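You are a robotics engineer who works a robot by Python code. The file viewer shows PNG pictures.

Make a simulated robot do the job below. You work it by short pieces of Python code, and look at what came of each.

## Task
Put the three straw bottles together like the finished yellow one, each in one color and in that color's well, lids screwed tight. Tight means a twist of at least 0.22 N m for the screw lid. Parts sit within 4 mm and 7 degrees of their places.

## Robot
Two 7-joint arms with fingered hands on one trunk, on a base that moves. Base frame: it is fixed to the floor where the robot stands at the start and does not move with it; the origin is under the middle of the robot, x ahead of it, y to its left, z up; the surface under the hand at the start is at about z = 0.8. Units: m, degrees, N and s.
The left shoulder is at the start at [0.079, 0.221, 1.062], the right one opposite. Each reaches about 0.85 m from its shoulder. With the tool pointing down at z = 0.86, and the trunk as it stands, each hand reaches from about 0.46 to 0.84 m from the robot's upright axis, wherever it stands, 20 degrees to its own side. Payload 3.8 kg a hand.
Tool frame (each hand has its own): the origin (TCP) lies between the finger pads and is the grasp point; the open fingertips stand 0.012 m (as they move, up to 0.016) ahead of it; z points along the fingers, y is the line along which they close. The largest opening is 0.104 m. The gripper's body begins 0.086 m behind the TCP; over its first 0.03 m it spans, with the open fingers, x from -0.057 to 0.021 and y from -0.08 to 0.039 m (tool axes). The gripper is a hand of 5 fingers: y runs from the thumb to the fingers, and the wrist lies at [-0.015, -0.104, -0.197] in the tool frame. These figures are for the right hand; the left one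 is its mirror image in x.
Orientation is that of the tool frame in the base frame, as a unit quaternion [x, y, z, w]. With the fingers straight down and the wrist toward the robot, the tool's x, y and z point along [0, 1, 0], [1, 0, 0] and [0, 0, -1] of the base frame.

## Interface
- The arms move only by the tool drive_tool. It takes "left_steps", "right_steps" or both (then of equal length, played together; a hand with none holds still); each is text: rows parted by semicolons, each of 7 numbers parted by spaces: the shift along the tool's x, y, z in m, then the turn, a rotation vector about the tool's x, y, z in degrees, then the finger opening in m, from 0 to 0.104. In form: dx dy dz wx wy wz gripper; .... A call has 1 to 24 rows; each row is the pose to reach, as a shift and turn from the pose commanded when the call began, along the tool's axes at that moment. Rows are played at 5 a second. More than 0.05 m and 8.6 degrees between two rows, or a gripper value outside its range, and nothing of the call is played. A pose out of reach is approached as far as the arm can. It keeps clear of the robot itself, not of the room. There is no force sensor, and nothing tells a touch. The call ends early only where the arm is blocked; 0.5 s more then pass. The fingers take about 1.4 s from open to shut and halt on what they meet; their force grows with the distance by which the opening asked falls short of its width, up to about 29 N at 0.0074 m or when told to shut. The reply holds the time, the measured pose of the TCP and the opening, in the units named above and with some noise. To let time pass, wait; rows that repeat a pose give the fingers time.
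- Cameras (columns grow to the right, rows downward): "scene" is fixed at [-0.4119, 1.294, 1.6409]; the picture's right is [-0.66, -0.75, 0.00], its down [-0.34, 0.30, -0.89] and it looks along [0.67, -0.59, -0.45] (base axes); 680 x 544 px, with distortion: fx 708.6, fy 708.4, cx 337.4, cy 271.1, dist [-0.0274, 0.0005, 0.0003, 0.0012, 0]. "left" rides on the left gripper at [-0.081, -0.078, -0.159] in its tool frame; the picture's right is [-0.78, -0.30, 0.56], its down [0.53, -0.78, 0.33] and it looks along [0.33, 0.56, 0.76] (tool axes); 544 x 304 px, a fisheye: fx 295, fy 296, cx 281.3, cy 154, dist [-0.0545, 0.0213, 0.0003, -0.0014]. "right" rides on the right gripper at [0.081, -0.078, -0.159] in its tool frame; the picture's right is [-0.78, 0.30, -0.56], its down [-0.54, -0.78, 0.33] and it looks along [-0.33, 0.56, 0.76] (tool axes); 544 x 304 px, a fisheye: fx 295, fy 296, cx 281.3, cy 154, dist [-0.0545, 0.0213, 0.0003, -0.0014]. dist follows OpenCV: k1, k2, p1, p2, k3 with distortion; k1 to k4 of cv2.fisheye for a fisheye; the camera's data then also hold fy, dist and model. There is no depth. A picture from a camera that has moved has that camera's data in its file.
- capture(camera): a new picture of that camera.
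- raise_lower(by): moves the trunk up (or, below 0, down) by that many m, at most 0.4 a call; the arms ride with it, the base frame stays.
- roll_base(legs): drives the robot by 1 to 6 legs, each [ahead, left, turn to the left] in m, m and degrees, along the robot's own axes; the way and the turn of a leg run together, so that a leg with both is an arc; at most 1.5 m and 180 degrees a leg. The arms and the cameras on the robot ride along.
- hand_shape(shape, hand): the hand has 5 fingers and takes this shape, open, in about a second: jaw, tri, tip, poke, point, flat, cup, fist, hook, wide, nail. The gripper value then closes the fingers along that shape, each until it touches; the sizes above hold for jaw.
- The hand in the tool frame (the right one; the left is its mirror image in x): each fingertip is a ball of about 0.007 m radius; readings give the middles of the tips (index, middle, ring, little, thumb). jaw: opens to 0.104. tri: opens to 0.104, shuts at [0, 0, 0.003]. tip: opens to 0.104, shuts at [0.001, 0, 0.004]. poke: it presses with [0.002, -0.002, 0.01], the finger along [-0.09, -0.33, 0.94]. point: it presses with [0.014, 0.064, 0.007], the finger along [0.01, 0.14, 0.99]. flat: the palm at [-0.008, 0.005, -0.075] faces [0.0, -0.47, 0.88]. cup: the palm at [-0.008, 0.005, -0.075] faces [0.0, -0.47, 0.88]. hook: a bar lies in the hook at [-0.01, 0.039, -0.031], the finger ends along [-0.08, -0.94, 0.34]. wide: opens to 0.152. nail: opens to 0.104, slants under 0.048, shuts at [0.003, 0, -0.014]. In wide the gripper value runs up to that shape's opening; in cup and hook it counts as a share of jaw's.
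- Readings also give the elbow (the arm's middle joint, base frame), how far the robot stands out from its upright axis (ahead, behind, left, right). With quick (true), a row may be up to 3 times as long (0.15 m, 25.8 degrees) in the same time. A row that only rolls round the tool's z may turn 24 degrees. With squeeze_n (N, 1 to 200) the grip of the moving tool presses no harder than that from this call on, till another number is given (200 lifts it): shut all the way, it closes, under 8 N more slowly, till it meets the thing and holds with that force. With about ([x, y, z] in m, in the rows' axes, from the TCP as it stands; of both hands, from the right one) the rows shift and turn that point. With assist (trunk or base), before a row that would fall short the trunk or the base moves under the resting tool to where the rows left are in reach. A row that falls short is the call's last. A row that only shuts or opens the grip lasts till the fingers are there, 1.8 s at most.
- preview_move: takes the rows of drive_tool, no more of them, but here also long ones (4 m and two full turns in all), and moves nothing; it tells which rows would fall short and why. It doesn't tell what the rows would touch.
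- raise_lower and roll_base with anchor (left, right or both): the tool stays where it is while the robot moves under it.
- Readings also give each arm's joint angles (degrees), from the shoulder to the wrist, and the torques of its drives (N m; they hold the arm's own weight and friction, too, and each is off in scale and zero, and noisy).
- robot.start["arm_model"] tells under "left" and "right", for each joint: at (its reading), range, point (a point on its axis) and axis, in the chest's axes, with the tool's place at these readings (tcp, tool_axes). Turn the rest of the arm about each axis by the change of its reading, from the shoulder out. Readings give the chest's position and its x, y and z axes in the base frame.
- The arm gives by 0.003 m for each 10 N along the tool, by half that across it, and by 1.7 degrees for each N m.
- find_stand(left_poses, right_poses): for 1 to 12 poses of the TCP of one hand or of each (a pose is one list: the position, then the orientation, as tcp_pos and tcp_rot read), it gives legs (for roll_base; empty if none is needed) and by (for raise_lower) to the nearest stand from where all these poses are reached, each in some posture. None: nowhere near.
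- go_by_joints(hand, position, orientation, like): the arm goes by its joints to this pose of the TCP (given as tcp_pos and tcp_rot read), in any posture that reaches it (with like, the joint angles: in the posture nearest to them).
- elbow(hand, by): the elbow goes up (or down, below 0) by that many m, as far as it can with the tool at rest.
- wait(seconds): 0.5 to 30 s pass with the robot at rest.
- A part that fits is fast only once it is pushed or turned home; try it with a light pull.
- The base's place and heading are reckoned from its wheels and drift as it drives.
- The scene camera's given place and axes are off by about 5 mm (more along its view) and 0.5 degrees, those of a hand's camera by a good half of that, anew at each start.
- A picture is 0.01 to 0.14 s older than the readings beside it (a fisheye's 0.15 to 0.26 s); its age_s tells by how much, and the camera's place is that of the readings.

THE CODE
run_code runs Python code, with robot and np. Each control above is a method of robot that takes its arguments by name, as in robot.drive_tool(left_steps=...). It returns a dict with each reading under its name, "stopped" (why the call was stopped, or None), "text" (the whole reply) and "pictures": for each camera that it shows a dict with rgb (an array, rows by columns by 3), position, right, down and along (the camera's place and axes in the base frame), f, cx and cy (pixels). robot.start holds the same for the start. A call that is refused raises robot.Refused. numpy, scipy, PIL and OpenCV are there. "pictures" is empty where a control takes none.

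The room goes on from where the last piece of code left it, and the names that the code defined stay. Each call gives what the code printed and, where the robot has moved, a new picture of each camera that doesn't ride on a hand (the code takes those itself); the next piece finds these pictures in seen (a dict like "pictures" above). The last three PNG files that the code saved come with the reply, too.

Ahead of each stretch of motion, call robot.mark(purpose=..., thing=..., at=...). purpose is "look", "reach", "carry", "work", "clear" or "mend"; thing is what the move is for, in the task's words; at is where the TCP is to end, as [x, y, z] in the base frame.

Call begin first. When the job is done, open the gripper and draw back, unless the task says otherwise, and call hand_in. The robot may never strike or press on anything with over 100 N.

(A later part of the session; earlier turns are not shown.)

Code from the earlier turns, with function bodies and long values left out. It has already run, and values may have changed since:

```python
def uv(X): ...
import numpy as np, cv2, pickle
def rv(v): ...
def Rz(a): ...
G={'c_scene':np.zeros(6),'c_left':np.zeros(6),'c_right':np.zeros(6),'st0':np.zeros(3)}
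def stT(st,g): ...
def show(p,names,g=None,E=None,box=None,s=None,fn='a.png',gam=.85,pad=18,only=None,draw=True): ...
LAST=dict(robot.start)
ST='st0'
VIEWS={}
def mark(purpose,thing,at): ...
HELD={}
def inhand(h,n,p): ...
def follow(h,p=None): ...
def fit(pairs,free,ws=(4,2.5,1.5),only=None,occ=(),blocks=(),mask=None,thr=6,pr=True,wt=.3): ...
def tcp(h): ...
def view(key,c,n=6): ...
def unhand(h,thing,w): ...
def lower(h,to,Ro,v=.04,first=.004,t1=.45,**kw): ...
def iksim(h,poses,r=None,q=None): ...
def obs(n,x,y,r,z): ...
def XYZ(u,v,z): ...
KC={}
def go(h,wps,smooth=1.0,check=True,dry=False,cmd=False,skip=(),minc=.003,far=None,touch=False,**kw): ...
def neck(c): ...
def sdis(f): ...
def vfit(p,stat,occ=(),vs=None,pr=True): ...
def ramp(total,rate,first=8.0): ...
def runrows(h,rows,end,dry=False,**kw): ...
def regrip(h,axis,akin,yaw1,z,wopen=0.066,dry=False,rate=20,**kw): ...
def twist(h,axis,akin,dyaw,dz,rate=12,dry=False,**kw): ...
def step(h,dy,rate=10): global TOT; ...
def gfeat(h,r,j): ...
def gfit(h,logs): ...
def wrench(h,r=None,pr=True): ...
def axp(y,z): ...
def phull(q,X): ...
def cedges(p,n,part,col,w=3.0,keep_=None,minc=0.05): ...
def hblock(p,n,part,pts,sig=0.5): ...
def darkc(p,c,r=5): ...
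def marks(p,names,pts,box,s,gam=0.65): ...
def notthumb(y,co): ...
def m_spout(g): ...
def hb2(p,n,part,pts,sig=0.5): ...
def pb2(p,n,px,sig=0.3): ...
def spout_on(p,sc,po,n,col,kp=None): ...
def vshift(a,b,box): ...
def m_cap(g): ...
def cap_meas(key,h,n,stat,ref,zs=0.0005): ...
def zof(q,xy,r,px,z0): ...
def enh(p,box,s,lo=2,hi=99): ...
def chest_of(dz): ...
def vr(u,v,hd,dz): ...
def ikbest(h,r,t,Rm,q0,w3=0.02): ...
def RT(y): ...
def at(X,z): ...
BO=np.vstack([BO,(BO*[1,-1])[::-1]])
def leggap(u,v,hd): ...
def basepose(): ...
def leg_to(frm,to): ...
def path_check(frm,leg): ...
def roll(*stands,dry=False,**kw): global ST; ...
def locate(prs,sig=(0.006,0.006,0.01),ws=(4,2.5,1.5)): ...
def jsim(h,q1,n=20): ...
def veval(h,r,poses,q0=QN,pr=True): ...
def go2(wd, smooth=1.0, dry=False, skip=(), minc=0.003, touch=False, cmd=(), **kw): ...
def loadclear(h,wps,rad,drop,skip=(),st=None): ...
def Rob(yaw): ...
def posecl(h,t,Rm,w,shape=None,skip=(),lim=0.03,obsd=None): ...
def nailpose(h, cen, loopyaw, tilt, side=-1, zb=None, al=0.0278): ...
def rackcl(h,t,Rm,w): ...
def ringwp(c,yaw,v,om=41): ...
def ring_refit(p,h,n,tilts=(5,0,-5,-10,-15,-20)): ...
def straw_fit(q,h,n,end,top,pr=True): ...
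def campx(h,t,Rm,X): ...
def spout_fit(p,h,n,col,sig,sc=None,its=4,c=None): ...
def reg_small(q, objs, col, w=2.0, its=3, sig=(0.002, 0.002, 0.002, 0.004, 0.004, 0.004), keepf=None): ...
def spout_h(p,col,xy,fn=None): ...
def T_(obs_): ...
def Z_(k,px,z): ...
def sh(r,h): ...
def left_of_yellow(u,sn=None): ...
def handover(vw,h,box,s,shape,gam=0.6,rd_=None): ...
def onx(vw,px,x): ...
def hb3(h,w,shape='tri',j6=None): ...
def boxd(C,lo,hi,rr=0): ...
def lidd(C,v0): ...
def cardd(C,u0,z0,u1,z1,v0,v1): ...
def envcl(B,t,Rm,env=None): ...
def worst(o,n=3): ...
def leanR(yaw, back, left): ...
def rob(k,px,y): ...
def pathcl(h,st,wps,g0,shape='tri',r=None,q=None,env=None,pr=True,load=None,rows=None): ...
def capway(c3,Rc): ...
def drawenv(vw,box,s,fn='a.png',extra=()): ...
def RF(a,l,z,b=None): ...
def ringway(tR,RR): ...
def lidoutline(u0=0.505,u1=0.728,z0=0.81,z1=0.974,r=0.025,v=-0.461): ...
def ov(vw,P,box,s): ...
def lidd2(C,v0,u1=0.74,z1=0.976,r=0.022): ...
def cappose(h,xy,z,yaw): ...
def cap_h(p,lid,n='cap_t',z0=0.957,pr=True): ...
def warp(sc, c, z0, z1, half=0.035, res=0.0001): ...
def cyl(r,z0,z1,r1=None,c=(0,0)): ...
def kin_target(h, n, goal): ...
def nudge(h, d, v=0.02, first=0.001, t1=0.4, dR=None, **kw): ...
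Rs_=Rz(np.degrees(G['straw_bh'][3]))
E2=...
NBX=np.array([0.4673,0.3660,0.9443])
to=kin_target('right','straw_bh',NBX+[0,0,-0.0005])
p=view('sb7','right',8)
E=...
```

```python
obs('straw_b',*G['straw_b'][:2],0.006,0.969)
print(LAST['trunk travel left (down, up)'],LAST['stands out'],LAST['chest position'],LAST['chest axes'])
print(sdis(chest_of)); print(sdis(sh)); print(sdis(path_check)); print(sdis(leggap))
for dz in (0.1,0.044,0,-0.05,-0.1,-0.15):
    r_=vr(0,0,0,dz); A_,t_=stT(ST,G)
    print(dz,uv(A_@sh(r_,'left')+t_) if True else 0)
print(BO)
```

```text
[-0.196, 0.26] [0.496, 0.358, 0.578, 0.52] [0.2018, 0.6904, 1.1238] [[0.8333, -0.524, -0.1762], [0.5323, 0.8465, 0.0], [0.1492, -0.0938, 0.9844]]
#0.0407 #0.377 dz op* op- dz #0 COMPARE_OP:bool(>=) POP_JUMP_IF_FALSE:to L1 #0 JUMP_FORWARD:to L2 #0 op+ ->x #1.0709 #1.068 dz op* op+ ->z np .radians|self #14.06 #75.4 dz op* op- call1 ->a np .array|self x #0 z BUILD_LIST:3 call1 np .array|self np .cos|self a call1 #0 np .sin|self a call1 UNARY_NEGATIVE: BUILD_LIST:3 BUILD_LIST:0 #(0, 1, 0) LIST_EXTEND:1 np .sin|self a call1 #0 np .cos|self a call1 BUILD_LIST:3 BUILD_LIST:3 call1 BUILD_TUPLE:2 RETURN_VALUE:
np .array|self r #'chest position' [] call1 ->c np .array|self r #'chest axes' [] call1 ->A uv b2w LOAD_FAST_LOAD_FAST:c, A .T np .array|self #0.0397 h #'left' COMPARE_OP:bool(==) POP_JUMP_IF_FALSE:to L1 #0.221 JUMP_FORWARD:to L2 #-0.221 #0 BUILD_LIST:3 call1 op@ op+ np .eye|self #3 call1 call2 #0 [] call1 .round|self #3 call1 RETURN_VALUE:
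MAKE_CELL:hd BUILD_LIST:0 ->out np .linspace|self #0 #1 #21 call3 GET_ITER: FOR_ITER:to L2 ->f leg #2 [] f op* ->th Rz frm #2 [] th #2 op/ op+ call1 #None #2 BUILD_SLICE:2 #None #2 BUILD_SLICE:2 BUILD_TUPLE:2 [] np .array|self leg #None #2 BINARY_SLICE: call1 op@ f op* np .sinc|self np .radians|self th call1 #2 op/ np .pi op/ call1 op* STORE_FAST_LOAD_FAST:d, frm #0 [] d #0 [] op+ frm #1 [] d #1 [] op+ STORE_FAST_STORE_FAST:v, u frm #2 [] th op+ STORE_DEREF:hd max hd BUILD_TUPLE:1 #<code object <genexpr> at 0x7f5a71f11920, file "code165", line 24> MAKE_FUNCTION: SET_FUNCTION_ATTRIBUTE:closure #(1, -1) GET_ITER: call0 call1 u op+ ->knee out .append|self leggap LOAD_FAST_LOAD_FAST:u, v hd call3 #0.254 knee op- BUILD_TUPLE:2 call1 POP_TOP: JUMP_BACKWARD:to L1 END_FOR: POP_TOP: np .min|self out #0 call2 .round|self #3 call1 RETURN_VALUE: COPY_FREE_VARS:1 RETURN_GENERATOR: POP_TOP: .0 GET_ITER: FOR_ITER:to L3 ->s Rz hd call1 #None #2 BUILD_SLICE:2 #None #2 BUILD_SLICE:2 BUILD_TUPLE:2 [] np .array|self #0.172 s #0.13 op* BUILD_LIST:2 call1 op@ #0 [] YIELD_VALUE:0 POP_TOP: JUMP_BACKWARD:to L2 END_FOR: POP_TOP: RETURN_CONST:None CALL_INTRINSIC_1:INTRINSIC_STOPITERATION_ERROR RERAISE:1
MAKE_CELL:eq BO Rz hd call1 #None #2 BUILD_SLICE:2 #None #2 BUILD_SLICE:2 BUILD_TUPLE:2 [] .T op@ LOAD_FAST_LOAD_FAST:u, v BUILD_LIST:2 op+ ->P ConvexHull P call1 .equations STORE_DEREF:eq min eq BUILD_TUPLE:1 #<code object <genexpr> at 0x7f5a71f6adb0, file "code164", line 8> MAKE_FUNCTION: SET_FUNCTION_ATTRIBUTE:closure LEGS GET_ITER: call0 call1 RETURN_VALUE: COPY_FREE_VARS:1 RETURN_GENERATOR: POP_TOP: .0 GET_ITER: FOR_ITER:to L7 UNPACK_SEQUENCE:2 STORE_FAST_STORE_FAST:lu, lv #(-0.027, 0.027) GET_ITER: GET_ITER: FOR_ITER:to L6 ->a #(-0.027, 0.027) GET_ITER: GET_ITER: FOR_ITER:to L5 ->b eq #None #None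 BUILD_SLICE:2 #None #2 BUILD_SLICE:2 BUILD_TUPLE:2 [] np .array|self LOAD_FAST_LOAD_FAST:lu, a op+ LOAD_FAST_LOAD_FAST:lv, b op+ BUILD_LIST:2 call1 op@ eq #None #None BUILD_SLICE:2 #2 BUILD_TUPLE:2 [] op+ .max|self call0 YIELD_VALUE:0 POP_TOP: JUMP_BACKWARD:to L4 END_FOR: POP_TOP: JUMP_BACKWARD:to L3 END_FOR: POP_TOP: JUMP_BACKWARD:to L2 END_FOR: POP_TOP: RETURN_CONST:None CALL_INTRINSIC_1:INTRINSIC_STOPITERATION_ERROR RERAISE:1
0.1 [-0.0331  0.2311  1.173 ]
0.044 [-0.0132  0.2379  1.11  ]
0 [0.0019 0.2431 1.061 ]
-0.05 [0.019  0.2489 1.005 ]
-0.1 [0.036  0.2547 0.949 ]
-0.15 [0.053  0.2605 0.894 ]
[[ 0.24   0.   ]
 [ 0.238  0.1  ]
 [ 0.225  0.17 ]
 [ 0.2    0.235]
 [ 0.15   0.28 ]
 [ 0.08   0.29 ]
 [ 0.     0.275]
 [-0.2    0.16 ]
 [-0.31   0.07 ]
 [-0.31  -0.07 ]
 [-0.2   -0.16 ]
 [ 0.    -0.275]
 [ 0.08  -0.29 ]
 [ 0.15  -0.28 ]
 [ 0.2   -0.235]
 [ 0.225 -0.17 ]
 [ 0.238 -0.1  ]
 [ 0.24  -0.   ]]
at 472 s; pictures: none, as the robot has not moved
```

```python
pl_=view('z2l','left',10); pl_.pop('hm',None)
sc0=VIEWS['scg5']
print(uv(G['lid_b'][:3]),uv(G['spout_b'][:3]))
gl,gs=G['lid_b'].copy(),G['spout_b'].copy()
for prs in ([sc0],[pl_]):
    G['lid_b'],G['spout_b']=gl.copy(),gs.copy()
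    E=fit([(x,['lid_b','spout_b']) for x in prs],{'lid_b':(None,[0.006,0.006,0,0,0,0]),'spout_b':(None,[0.006,0.006,0,0,0,0])},ws=(3,2,1.5),wt=0.1,thr=4,only={'lid':['out'],'spout':['out']},pr=False)
    print(uv(G['lid_b'][:3]),uv(G['spout_b'][:3]))
def seg(a,b,n=30): return np.array([XYZ(*(np.array(a)+(np.array(b)-np.array(a))*f)) for f in np.linspace(0,1,n)])
PL=np.vstack([seg((0.897,0.72,0.8),(0.897,1.1,0.8),40),seg((0.695,0.717,0.8),(0.895,0.717,0.8),20),seg((0.695,0.717,0.89),(0.895,0.717,0.89),20),seg((0.695,0.717,0.8),(0.695,0.717,0.89),10),seg((0.695,0.717,0.89),(0.695,0.4,0.89),20),seg((0.697,0.708,0.892),(0.85,0.708,1.157),25)])
ov(pl_,PL,(200,0,380,130),7).save('a.png')
show(pl_,['lid_b','spout_b'],E=E,box=(215,55,290,130),s=12,fn='b.png')
```

```text
[0.845  0.8712 0.8002] [0.8506 0.7835 0.8002]
[0.8448 0.8713 0.8002] [0.8512 0.7839 0.8002]
[0.8478 0.874  0.8002] [0.8543 0.7862 0.8002]
at 472 s; pictures: a.png, b.png
```

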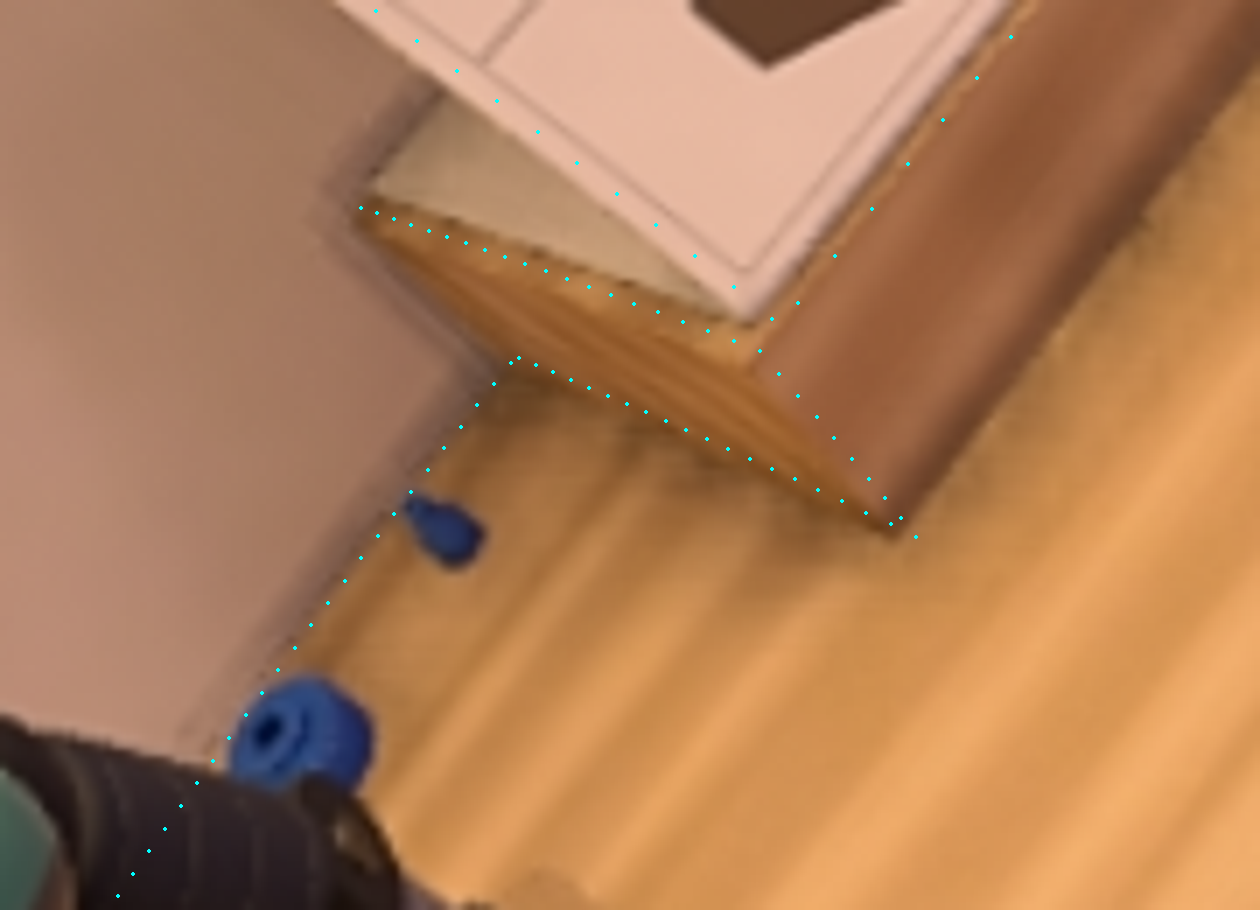

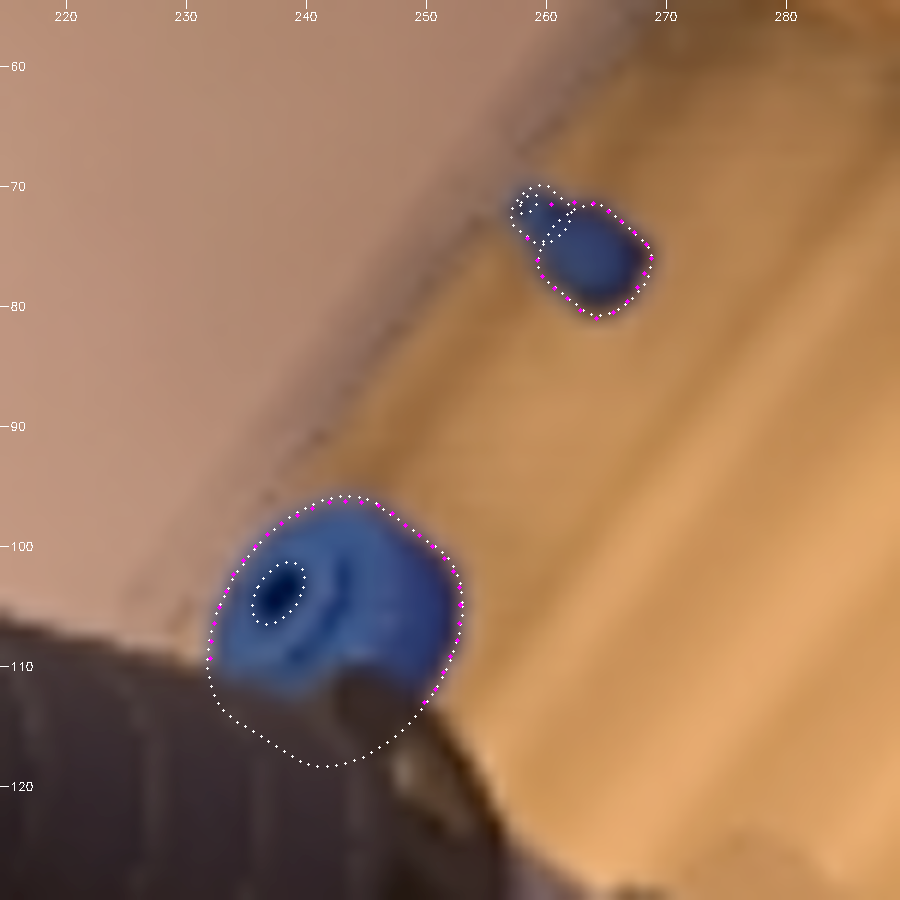

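```python
print(sdis(cardd)); print(sdis(boxd))
LB=uv(G['lid_b'][:3]); SB_=uv(G['spout_b'][:3])
WL=[0.898]
ENVL={'wall':lambda C:WL[0]-C[:,0],
      'box':lambda C:boxd(C,(0.695,0.2,0.79),(0.897,0.723,0.892)),
      'card':lambda C:cardd(C,0.697,0.892,0.85,1.157,0.25,0.717),
      'table':lambda C:C[:,2]-0.8002+0.004}
def gp(c,dz,yaw,back,left,off):
    Rm=leanR(yaw,back,left)
    return XYZ(c[0],c[1],0.8002+dz)-Rm@np.r_[off,0],Rm
def reach_u(h,t,Rm):
    return uv(t+Rm@np.array([0.015 if h=='left' else -0.015,-0.104,-0.197]))
for nm,h,c,dz,w,off in (('lid','left',LB,0.013,0.06,(0.0004,-0.002)),('spout','right',SB_,0.0133,0.03,(-0.0004,-0.001)),('spout','left',SB_,0.0133,0.03,(-0.0004,-0.001)),('lid','right',LB,0.013,0.06,(0.0004,-0.002))):
    print('==',nm,h)
    for back in (0,8,15,22):
        line=[]
        for yaw in range(-100,101,10):
            t,Rm=gp(c,dz,yaw,back,0,off)
            o=envcl(hb3(h,w,'tri'),t,Rm,ENVL); o.pop('table')
            m=worst(o,1)[0]
            if m[0]>=3: line.append('%d:%d%s/%s(%.0f)'%(yaw,m[0],m[1][0],m[2][:3],reach_u(h,t,Rm)[0]*1e3))
        print(back,' '.join(line))
```

```text
np .array|self LOAD_FAST_LOAD_FAST:u0, z0 BUILD_LIST:2 call1 ->a np .array|self LOAD_FAST_LOAD_FAST:u1, u0 op- LOAD_FAST_LOAD_FAST:z1, z0 op- BUILD_LIST:2 call1 ->e np .linalg .norm|self e call1 STORE_FAST_LOAD_FAST:L, e L op/= STORE_FAST_LOAD_FAST:e, C #None #None BUILD_SLICE:2 #0 #2 BUILD_LIST:2 BUILD_TUPLE:2 [] a op- ->P_ np .clip|self LOAD_FAST_LOAD_FAST:P_, e op@ #0 L call3 ->t np .linalg .norm|self LOAD_FAST_LOAD_FAST:P_, t #None #None BUILD_SLICE:2 #None BUILD_TUPLE:2 [] e op* op- #1 #('axis',) CALL_KW:2 ->d np .hypot|self np .maximum|self d #0.003 op- #0 call2 np .maximum|self np .maximum|self LOAD_FAST_LOAD_FAST:v0, C #None #None BUILD_SLICE:2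 #1 BUILD_TUPLE:2 [] op- C #None #None BUILD_SLICE:2 #1 BUILD_TUPLE:2 [] v1 op- call2 #0 call2 call2 RETURN_VALUE:
np .maximum|self np .maximum|self np .array|self lo call1 C op- C np .array|self hi call1 op- call2 #0 call2 ->d np .linalg .norm|self d #1 #('axis',) CALL_KW:2 RETURN_VALUE:
== lid left
0 
8 -90:4w/cur(835) 50:3w/fin(744) 60:10w/fin(757)
15 -100:16w/cur(828) -90:10w/cur(811) -80:6w/cur(794) -70:3w/cur(776) 50:6w/fin(723) 60:12w/fin(735) 70:19w/fin(750) 80:4w/cam(766)
22 -100:22w/cur(804) -90:17w/cur(787) -80:13w/cur(771) -70:10w/cur(754) -60:8w/cur(738) -50:8w/fin(724) -40:3w/fin(710) 40:4w/fin(693) 50:8w/fin(703) 60:14w/fin(715) 70:21w/fin(729) 80:26w/cam(744) 90:12w/cam(760)
== spout right
0 
8 -60:6b/cur(763) -50:3b/cur(750)
15 -70:9b/fin(756) -60:6b/cur(741) -50:3b/cur(729)
22 -90:5w/cam(767) -80:9b/fin(751) -70:9b/fin(735) -60:6b/cur(721) -50:3b/cur(709) -10:5b/cur(684) 0:5w/fin(685) 10:4w/fin(689)
== spout left
0 
8 
15 -100:8w/cur(835) -90:3w/cur(818)
22 -100:9b/fin(811) -90:10b/fin(795) -80:5w/cur(778) -70:3w/cur(761) -40:3w/cur(717) -30:5w/fin(705) -20:4w/fin(696)
== lid right
0 
8 -60:11w/fin(757) -50:4w/fin(744) 90:3w/cur(836)
15 -80:5w/cam(765) -70:20w/fin(749) -60:13w/fin(735) -50:6w/fin(722) 80:5w/cur(794) 90:9w/cur(812) 100:15w/cur(829)
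22 -90:13w/cam(760) -80:27w/cam(743) -70:22w/fin(728) -60:15w/fin(714) -50:9w/fin(702) -40:4w/fin(692) 50:7w/fin(724) 60:7w/cur(739) 70:9w/cur(755) 80:12w/cur(772) 90:16w/cur(788) 100:22w/cur(804)
at 472 s; pictures: none, as the robot has not moved
```

```python
def gpy(h,c,dz,yaw,L,Lx,off):
    s=1 if h=='left' else -1
    Rm=RT(yaw)@rv([0,np.radians(-s*L),0])@rv([np.radians(Lx),0,0])
    piv=np.array([off[0],off[1],0.004])       # where the pads meet the thing
    return XYZ(c[0],c[1],0.8002+dz-0.004)-Rm@piv,Rm
t,Rm=gpy('left',LB,0.013,65,15,0,(0,0)); print(uv(Rm[:,2]))
t,Rm=gpy('right',SB_,0.013,-65,15,0,(0,0)); print(uv(Rm[:,2]))
for nm,h,c,dz,w,off,yr in (('lid','left',LB,0.014,0.06,(0.0004,-0.002),range(45,86,5)),('spout','right',SB_,0.0143,0.028,(-0.0004,-0.001),range(-90,-49,5))):
    print('==',nm,h)
    for L in (8,12,16,20):
        line=[]
        for yaw in yr:
            t,Rm=gpy(h,c,dz,yaw,L,0,off)
            o=envcl(hb3(h,w,'tri'),t,Rm,ENVL); o.pop('table')
            m=worst(o,2)
            line.append('%d:%d%s/%s,%d%s(%.0f)'%(yaw,m[0][0],m[0][1][0],m[0][2][:3],m[1][0],m[1][1][0],reach_u(h,t,Rm)[0]*1e3))
        print(L,' '.join(line))
```

```text
[ 0.2346 -0.1094 -0.9659]
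[ 0.2346  0.1094 -0.9659]
== lid left
8 45:-1w/fin,67c(746) 50:2w/fin,65c(750) 55:6w/fin,58c(754) 60:10w/fin,52c(760) 65:8w/cam,48c(766) 70:-1w/cam,45c(773) 75:-9w/cam,43c(780) 80:-17w/cam,40c(788) 85:-25w/cam,35c(797)
12 45:1w/fin,66c(736) 50:4w/fin,70c(739) 55:7w/fin,66c(743) 60:11w/fin,59c(748) 65:14w/fin,52c(754) 70:11w/cam,47c(760) 75:3w/cam,43c(767) 80:-5w/cam,40c(775) 85:-12w/cam,35c(783)
16 45:2w/fin,67c(727) 50:5w/fin,69c(729) 55:8w/fin,72c(732) 60:12w/fin,66c(737) 65:15w/fin,58c(742) 70:19w/fin,51c(748) 75:16w/cam,44c(754) 80:8w/cam,40c(762) 85:1w/cam,35c(770)
20 45:3w/fin,71c(717) 50:6w/fin,71c(719) 55:9w/fin,72c(722) 60:13w/fin,73c(725) 65:17w/fin,64c(730) 70:20w/fin,55c(735) 75:25w/fin,47c(742) 80:21w/cam,40c(749) 85:14w/cam,35c(757)
== spout right
8 -90:-39w/cam,11b(812) -85:-32w/cam,10b(803) -80:-24w/cam,9b(795) -75:-15w/cam,8b(787) -70:-7w/cam,7b(779) -65:2w/cam,4b(772) -60:1b/cur,10w(766) -55:-2b/cur,7w(760) -50:-4b/cur,5w(756)
12 -90:-26w/cam,11b(798) -85:-19w/cam,9b(789) -80:-11w/cam,8b(781) -75:-3w/cam,8b(773) -70:5b/cur,5w(766) -65:1b/cur,14w(760) -60:-2b/cur,12w(754) -55:-5b/cur,9w(749) -50:-8b/cur,7w(745)
16 -90:-13w/cam,11b(785) -85:-6w/cam,9b(776) -80:2w/cam,8b(768) -75:7b/fin,10w(761) -70:4b/cur,18w(754) -65:-1b/cur,16w(748) -60:-5b/cur,14w(743) -55:-8b/cur,11w(738) -50:-11b/cur,9w(735)
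20 -90:0w/cam,11b(772) -85:7w/cam,9b(763) -80:8b/fin,15w(755) -75:7b/fin,22w(748) -70:2b/cur,20w(742) -65:-3b/cur,17w(736) -60:-7b/cur,15w(731) -55:-11b/cur,12w(728) -50:-14b/pal,10w(725)
at 472 s; pictures: none, as the robot has not moved
```

```python
def gpl(c,dz,yaw,back,left,off):
    Rm=leanR(yaw,back,left); piv=np.array([off[0],off[1],0.004])
    return XYZ(c[0],c[1],0.8002+dz-0.004)-Rm@piv,Rm
res=[]
for yaw in range(-85,-44,5):
  for back in (10,13,16,19):
    for left in (-3,0,3,6,9):
        t,Rm=gpl(SB_,0.0143,yaw,back,left,(-0.0004,-0.001))
        o=envcl(hb3('right',0.028,'tri'),t,Rm,ENVL); o.pop('table'); m=worst(o,2)
        ax=Rm.T@[0,0,-1.]
        res.append((m[0][0],yaw,back,left,np.degrees(ax[:2]).round(0).tolist(),m,reach_u('right',t,Rm).round(3).tolist()))
for back in (10,13,16,19):
    for x in sorted([x for x in res if x[2]==back],key=lambda x:-x[0])[:4]: print(x)
tL,RL=gpy('left',LB,0.014,65,13,0,(0.0004,-0.002)); print(reach_u('left',tL,RL))
def knee(u,v,hd): return round(0.254-u-max((Rz(hd)[:2,:2]@[0.172,s*0.13])[0] for s in (1,-1)),3)
for st in [(0.005,0.92,-35),(0.005,0.95,-45),(0.005,0.92,-45),(0.015,0.95,-55),(0.015,0.9,-55),(0.03,0.92,-65),(0.0,0.48,-35),(0.0,0.45,-45)]:
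    r_=vr(*st,0.046); s_=sh(r_,'left')
    print(st,'leggap',round(leggap(*st),3),'knee',knee(*st),'dist',np.linalg.norm(reach_u('left',tL,RL)-s_).round(3),np.linalg.norm(reach_u('left',tL+[0,0,0.1],RL)-s_).round(3))
    veval('left',r_,[('lid',tL,RL)],q0=np.array(LAST['left_joint angles']))
```

```text
(13, -60, 10, 9, [-4.0, -13.0], [(13, 'wall', 'finger'), (14, 'box', 'curl')], [0.757, 0.898, 0.982])
(11, -60, 10, 6, [-6.0, -10.0], [(11, 'box', 'curl'), (13, 'wall', 'finger')], [0.757, 0.888, 0.988])
(10, -65, 10, 3, [-8.0, -7.0], [(10, 'wall', 'cam'), (11, 'box', 'curl')], [0.764, 0.884, 0.994])
(10, -55, 10, 6, [-5.0, -11.0], [(10, 'box', 'curl'), (10, 'wall', 'finger')], [0.75, 0.882, 0.987])
(16, -65, 13, 9, [-8.0, -13.0], [(16, 'box', 'curl'), (16, 'wall', 'finger')], [0.756, 0.903, 0.978])
(14, -60, 13, 9, [-7.0, -14.0], [(14, 'box', 'curl'), (14, 'wall', 'finger')], [0.748, 0.897, 0.977])
(13, -65, 13, 6, [-9.0, -11.0], [(13, 'box', 'curl'), (16, 'wall', 'finger')], [0.755, 0.893, 0.983])
(12, -55, 13, 9, [-5.0, -15.0], [(12, 'box', 'curl'), (12, 'wall', 'finger')], [0.741, 0.891, 0.976])
(17, -70, 16, 9, [-12.0, -14.0], [(17, 'box', 'finger'), (17, 'wall', 'cam')], [0.754, 0.907, 0.974])
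(16, -65, 16, 9, [-11.0, -15.0], [(16, 'box', 'curl'), (18, 'wall', 'finger')], [0.746, 0.902, 0.972])
(14, -70, 16, 6, [-13.0, -11.0], [(14, 'box', 'finger'), (18, 'wall', 'cam')], [0.753, 0.898, 0.98])
(14, -60, 16, 9, [-9.0, -16.0], [(14, 'box', 'curl'), (15, 'wall', 'finger')], [0.739, 0.897, 0.971])
(17, -70, 19, 9, [-14.0, -15.0], [(17, 'box', 'finger'), (21, 'wall', 'finger')], [0.745, 0.907, 0.968])
(16, -75, 19, 9, [-16.0, -13.0], [(16, 'box', 'finger'), (17, 'wall', 'cam')], [0.753, 0.911, 0.97])
(16, -65, 19, 9, [-13.0, -16.0], [(16, 'box', 'curl'), (19, 'wall', 'finger')], [0.738, 0.902, 0.966])
(14, -75, 19, 6, [-16.0, -10.0], [(14, 'box', 'finger'), (18, 'wall', 'cam')], [0.752, 0.901, 0.976])
[0.7508 0.8067 1.0028]
(0.005, 0.92, -35) leggap 0.104 knee 0.034 dist 0.633 0.624
   left lid [ 89  16 -74  11  35 -74 107] ERR 7
(0.005, 0.95, -45) leggap 0.116 knee 0.035 dist 0.613 0.603
   left lid [ 84  36 -72  32  37 -84 114] 
(0.005, 0.92, -45) leggap 0.095 knee 0.035 dist 0.601 0.591
   left lid [ 82  43 -72  42  39 -85 116] 
(0.015, 0.95, -55) leggap 0.095 knee 0.034 dist 0.574 0.563
   left lid [ 77  61 -72  57  44 -89 123] 
(0.015, 0.9, -55) leggap 0.06 knee 0.034 dist 0.557 0.546
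   left lid [ 74  70 -72  64  46 -86 123] 
(0.03, 0.92, -65) leggap 0.047 knee 0.033 dist 0.528 0.516
   left lid [ 66  86 -72  75  54 -84 130] 
(0.0, 0.48, -35) leggap 0.064 knee 0.039 dist 0.611 0.601
   left lid [ 75  69 -72  34  56 -55  82] 
(0.0, 0.45, -45) leggap 0.101 knee 0.04 dist 0.613 0.603
   left lid [ 61  84 -72  33  74 -48  77]
at 472 s; pictures: none, as the robot has not moved
```

```python
S2=(0.01,0.955,-50)
roll(S2,dry=True); roll((-0.04,0.87,-32),S2,dry=True)
t0,R0=tcp('right'); hd=basepose()[2]
wr=[(t0+[0,0,0.04],R0,None,0.1),(t0+XYZ(0.01,-0.01,0.085),RT(hd-8),None,0.15),(RF(0.46,-0.25,1.07),RT(hd-25),0.03,0.15,35)]
wl=[(RF(0.42,0.45,1.05),RT(hd+60),0.062,0.15,38)]
print(go2({'left':wl,'right':wr},dry=True,skip=('straw_b','bottle_b')))
r_=vr(*S2,0.046)
tpre=RF(0.42,0.45,1.05,S2); Rpre=RT(S2[2]+60); print(uv(tpre))
qpre=iksim('left',[(RF(0.42,0.27+0.18*f,1.07),RT(hd-10+70*f)) for f in np.linspace(0,1,9)])[-1][0]
def lidway(tL,RL):
    return [(tL+XYZ(-0.08,0.015,0.16),gpy('left',LB,0.014,52,10,0,(0,0))[1],0.062,0.18,38),(tL+XYZ(-0.012,0.004,0.06),RL,0.062,0.1,30),(tL+XYZ(-0.002,0.001,0.025),RL,0.061,0.06),(tL,RL,0.06,0.04)]
ENVL2={k:v for k,v in ENVL.items() if k!='table'}
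c,e,sim=pathcl('left',(tpre,Rpre),lidway(tL,RL),0.062,'tri',r=r_,q=qpre,env=ENVL2)
print([s[0].round(0).astype(int).tolist() for s in sim[::3]])
```

```text
leg [ -0.064   0.229 -36.782] gaps (legs, table edge) [0.106 0.034]
leg [ -0.041   0.135 -18.782] gaps (legs, table edge) [0.106 0.079]
leg [ -0.018   0.097 -18.   ] gaps (legs, table edge) [0.109 0.034]
   clear: {} elbow end [0.529 1.091 1.129] q [ 107.   90.  -73.  122.   64. -108.   81.] ikerr 0.0000
left 12 rows: every row is in reach
   clear: {'spout_gg': (28, 'curl', 0), 'cap_gg': (23, 'curl', 0), 'ring_b_loop': (26, 'thumb', 0)} elbow end [0.066 0.21  1.215] q [ 149.   67. -114.  126.   81.  -91.   80.] ikerr 0.0000
right 10 rows: every row is in reach
tcp-tcp distance [0.43 0.43 0.45 0.47 0.49 0.54 0.58 0.63 0.67 0.69 0.7  0.7 ]
True
[0.6247 0.9225 1.05  ]
   21 rows [(15, 'wall', 'finger', 19), (49, 'card', 'cam', 11), (95, 'box', 'wrist', 20)] q [ 83.  49. -78.  46.  44. -86. 120.] elbow [0.506 1.02  1.055] ikerr 0.0003
[[108, 91, -73, 122, 64, -109, 80], [103, 86, -74, 114, 58, -108, 90], [97, 75, -75, 95, 51, -107, 106], [93, 66, -76, 79, 47, -103, 115], [89, 59, -77, 65, 45, -98, 119], [86, 53, -77, 53, 44, -92, 120], [84, 50, -78, 48, 44, -88, 120], [83, 49, -78, 46, 44, -86, 120]]
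at 472 s; pictures: scene
```

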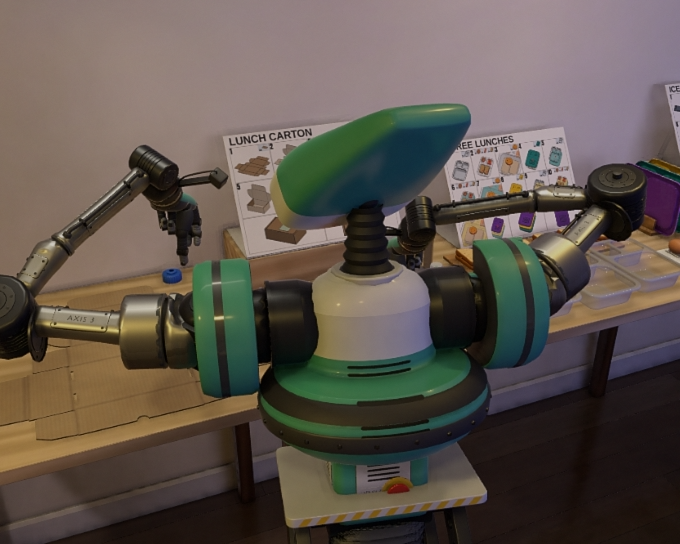

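```python
wl=[(RF(0.42,0.45,1.05),RT(hd+52),0.062,0.15,38)]
mark('clear','straw for the blue bottle',wr[-1][0])
r=go2({'left':wl,'right':wr},skip=('straw_b','bottle_b'))
pr_=view('sb8','right',8)
pl_=view('z3l','left',8)
names=['well_r','well_b','well_g','lid_g2','lid_r2','ring_g2','ring_b2','straw_b']
show(pr_,names,box=(0,130,320,304),s=4,fn='a.png')
S2=(0.005,0.955,-50)
mark('reach','blue lid',tL)
r=roll(S2)
pl_=view('l1l','left',8); pr_=view('l1r','right',8)
ov(pl_,PL,(0,0,544,304),2).save('b.png')
show(pr_,names,box=(0,0,544,304),s=2,fn='c.png')
```

```text
clear: {} elbow end [0.517 1.099 1.127] q [ 107.   93.  -73.  123.   66. -103.   73.] ikerr 0.0000
   clear: {'spout_gg': (28, 'curl', 0), 'cap_gg': (23, 'curl', 0), 'ring_b_loop': (26, 'thumb', 0)} elbow end [0.066 0.21  1.215] q [ 149.   67. -114.  126.   81.  -91.   80.] ikerr 0.0000
tcp-tcp distance [0.43 0.44 0.45 0.47 0.5  0.55 0.6  0.64 0.68 0.7  0.7 ]
left t=474.3 tcp [0.7737 0.8721 1.0492] yaw 20.21 tilt [-0.32 -0.19] grip 0.0637 q [106.0, 93.2, -71.2, 122.8, 66.1, -103.0, 72.8] tq [6.34, -0.81, 6.49, -0.71, -0.74, 0.24, -0.05]
   actual-aim uvz mm [-0.4  0.4 -0.8] elbow [0.5157, 1.1009, 1.1252]
right t=474.3 tcp [0.4388 0.2561 1.0715] yaw -56.63 tilt [-0.21 -0.22] grip 0.0314 q [148.8, 66.4, -113.1, 125.9, 81.0, -91.3, 79.2] tq [9.15, -4.7, 6.63, -3.29, -0.83, 0.16, 0.06]
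   actual-aim uvz mm [-1.5  0.6  1.5] elbow [0.0649, 0.2112, 1.2092]
leg [ -0.069   0.227 -36.782] gaps (legs, table edge) [0.106 0.039]
now at [  0.003   0.96  -49.418] clock 476.9 None
at 477 s; pictures: scene, a.png, b.png, c.png
```

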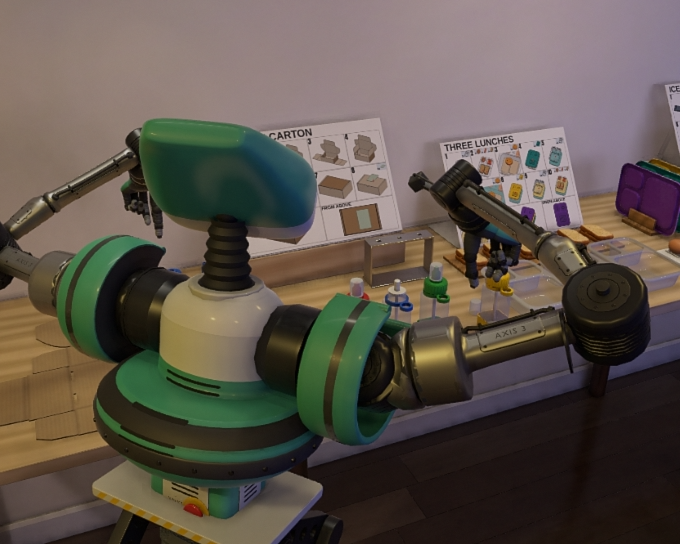

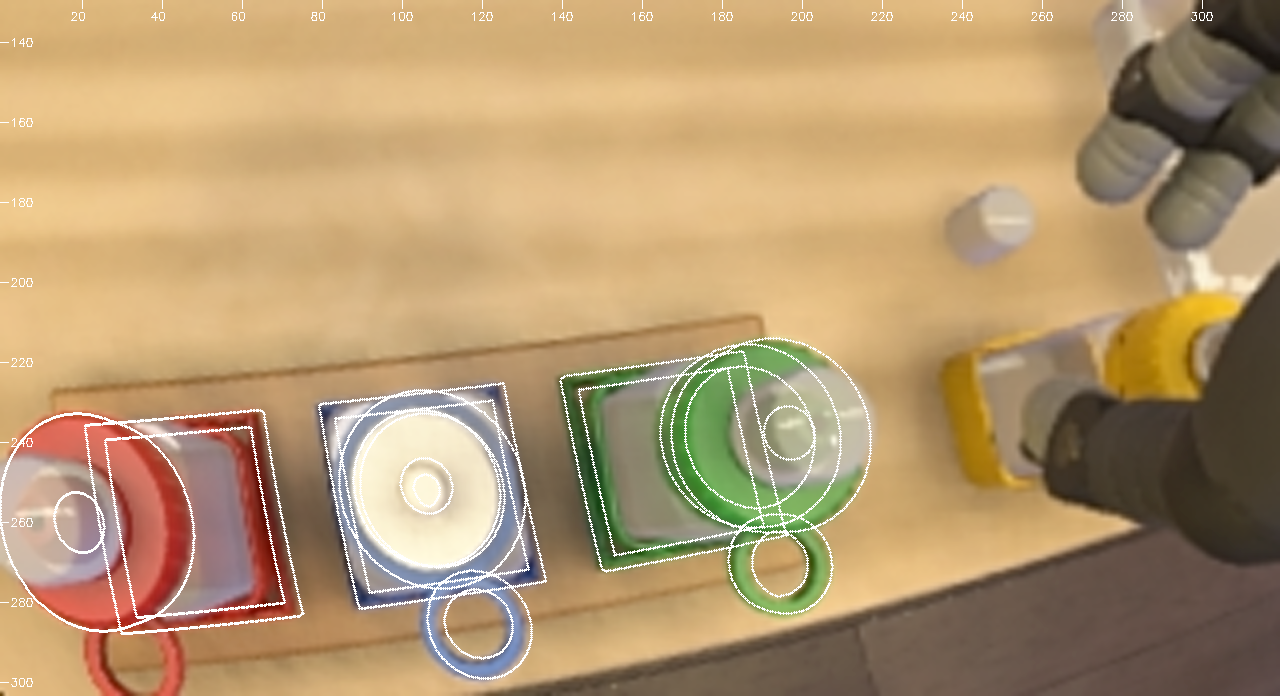

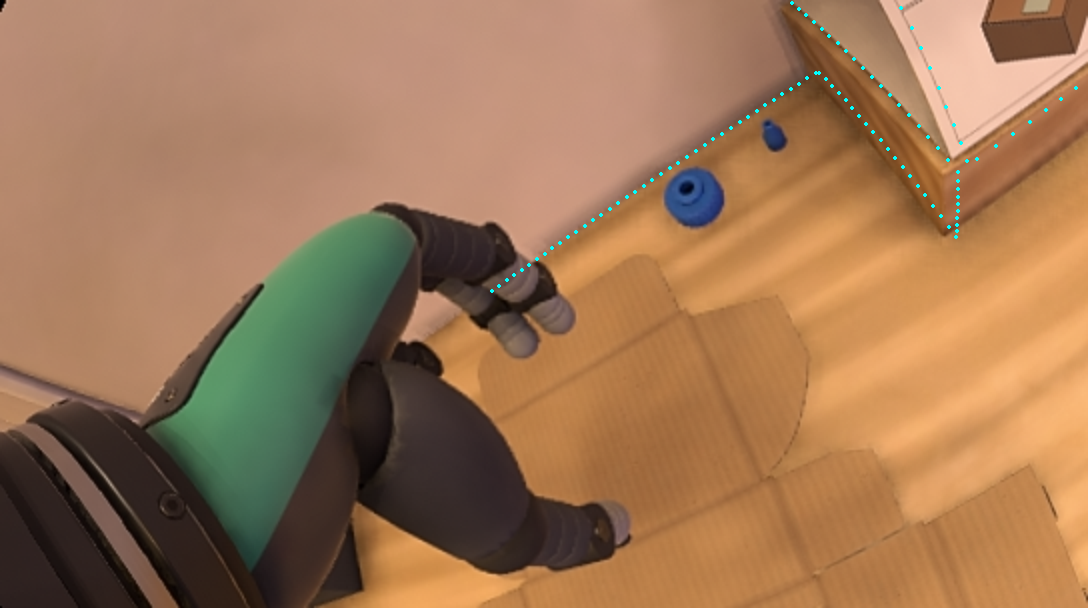

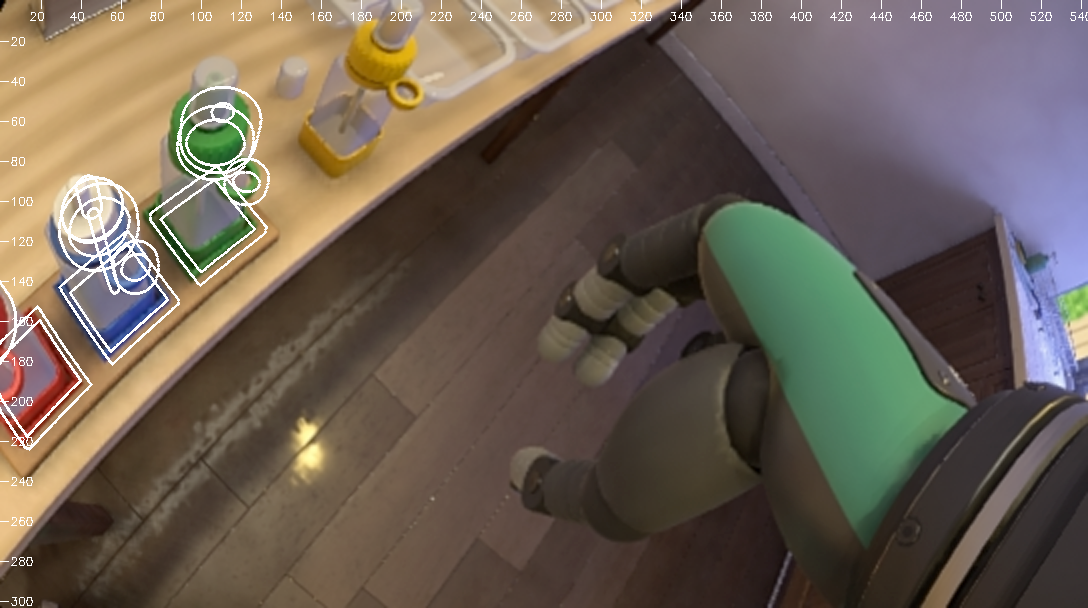

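```python
pl_.pop('hm',None)
E=locate([(pr_,['well_r','well_b','well_g','lid_g2','ring_g2']),(pl_,['lid_b','spout_b'])],ws=(7,4,2.5,1.5))
E=locate([(pr_,['well_r','well_b','well_g','lid_g2','ring_g2']),(pl_,['lid_b','spout_b'])])
KC.pop('left',None);KC.pop('right',None); print(basepose())
E=fit([(pl_,['lid_b','spout_b'])],{'lid_b':(None,[0.006,0.006,0,0,0,0]),'spout_b':(None,[0.006,0.006,0,0,0,0])},ws=(3,2,1.5),wt=0.1,thr=4,only={'lid':['out'],'spout':['out']})
LB=uv(G['lid_b'][:3]); SB_=uv(G['spout_b'][:3]); print(LB,SB_)
def PLines(ue=0.898,vb=0.723,vc=0.717,uf=0.697):
    return np.vstack([seg((ue,0.72,0.8),(ue,1.1,0.8),40),seg((uf,vb,0.8),(ue,vb,0.8),20),seg((uf,vb,0.89),(ue,vb,0.89),20),seg((uf,vb,0.8),(uf,vb,0.89),10),seg((uf,vb,0.89),(uf,0.4,0.89),20),seg((uf+.003,vc,0.892),(0.85,vc,1.157),25)])
ov(pl_,PLines(),(290,0,510,150),6).save('a.png')
ov(pl_,PLines(),(0,160,200,304),5).save('b.png')
```

```text
med res 0.179 n 557
st6 [-0.0075  0.0087  0.0013] [0.0005 0.0002 0.0009]
med res 0.179 n 555
st6 [-0.0076  0.0087  0.0014] [0.0005 0.0002 0.0008]
(np.float64(0.0008737714195614465), np.float64(0.9571916362242542), np.float64(-49.71996203952776))
med res 0.101 n 95
lid_b [1.0773 0.559  0.8002] [0. 0. 0.] moved [-3.9 -0.9  0. ] sd [0.41 0.36 0.  ] [0. 0. 0.]
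spout_b [1.0564 0.474  0.8002] [0. 0. 0.] moved [-3.3 -0.6  0. ] sd [0.77 0.64 0.  ] [0. 0. 0.]
[0.8443 0.8719 0.8002] [0.8514 0.7847 0.8002]
at 477 s; pictures: a.png, b.png
```

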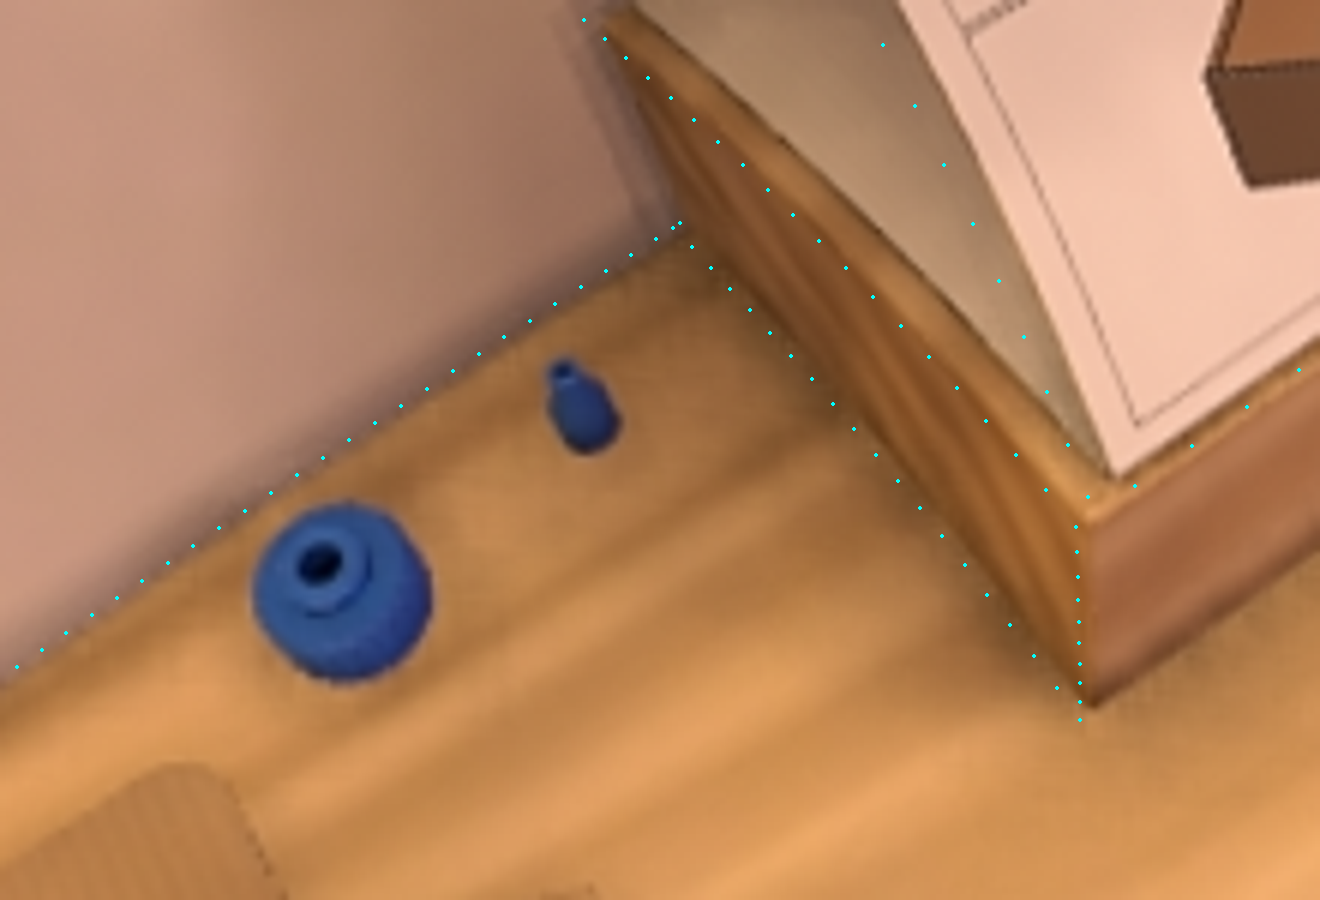

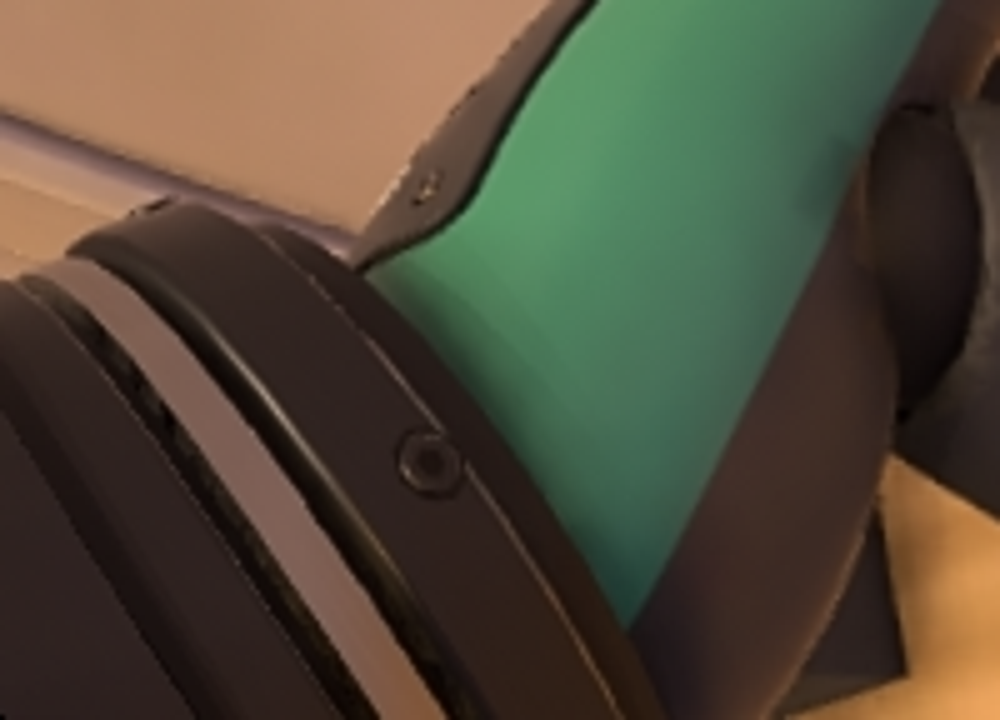

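```python
WL[0]=0.895
ENVL['box']=lambda C:boxd(C,(0.695,0.2,0.79),(0.897,0.7205,0.892)); ENVL['card']=lambda C:cardd(C,0.697,0.892,0.85,1.157,0.25,0.714)
ENVL2={k:v for k,v in ENVL.items() if k!='table'}
tL,RL=gpy('left',LB,0.014,65,13,0,(0.0004,-0.002))
t0,R0=tcp('left'); way=lidway(tL,RL)
c,e,sim=pathcl('left',(t0,R0),way,0.062,'tri',env=ENVL2)
if c>=12 and e<0.002:
    mark('reach','blue lid',tL)
    r=go('left',way[:2],skip=('wall','lid_b'),squeeze_n=14)
    p=view('l2l','left',8); p.pop('hm',None)
    E=fit([(p,['lid_b'])],{'lid_b':(None,[0.006,0.006,0,0,0,0])},ws=(5,3,2,1.5),wt=0.1,thr=4)
    LB=uv(G['lid_b'][:3]); print(LB)
    show(p,['lid_b'],E=E,fn='b.png',pad=25)
    ov(p,PLines(0.895,0.72,0.712),(0,0,544,304),2).save('a.png')
```

```text
22 rows [(15, 'wall', 'finger', 21), (50, 'card', 'cam', 12), (94, 'box', 'wrist', 22)] q [ 83.  46. -76.  41.  42. -85. 118.] elbow [0.495 1.01  1.055] ikerr 0.0004
   clear: {} elbow end [0.813 0.818 1.077] q [ 87.  53. -75.  54.  43. -94. 118.] ikerr 0.0000
left t=480.3 tcp [1.0674 0.5669 0.8738] yaw 46.27 tilt [ 9.58 -8.76] grip 0.064 q [89.1, 53.1, -79.9, 53.8, 45.2, -93.0, 119.4] tq [15.17, 2.21, 4.97, 0.75, -0.8, -0.18, 0.01]
   actual-aim uvz mm [-0.3 -1.6 -0.4] deg [ 0.23 -0.21 -0.23] | actual-cmd [-0.3 -1.6 -0.4] [ 0.23 -0.21 -0.23] elbow [0.8115, 0.8171, 1.0812]
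med res 0.215 n 154
lid_b [1.0753 0.5573 0.8002] [0. 0. 0.] moved [-2.1 -1.6  0. ] sd [0.13 0.13 0.  ] [0. 0. 0.]
[0.8429 0.8697 0.8002]
at 480 s; pictures: scene, b.png, a.png
```

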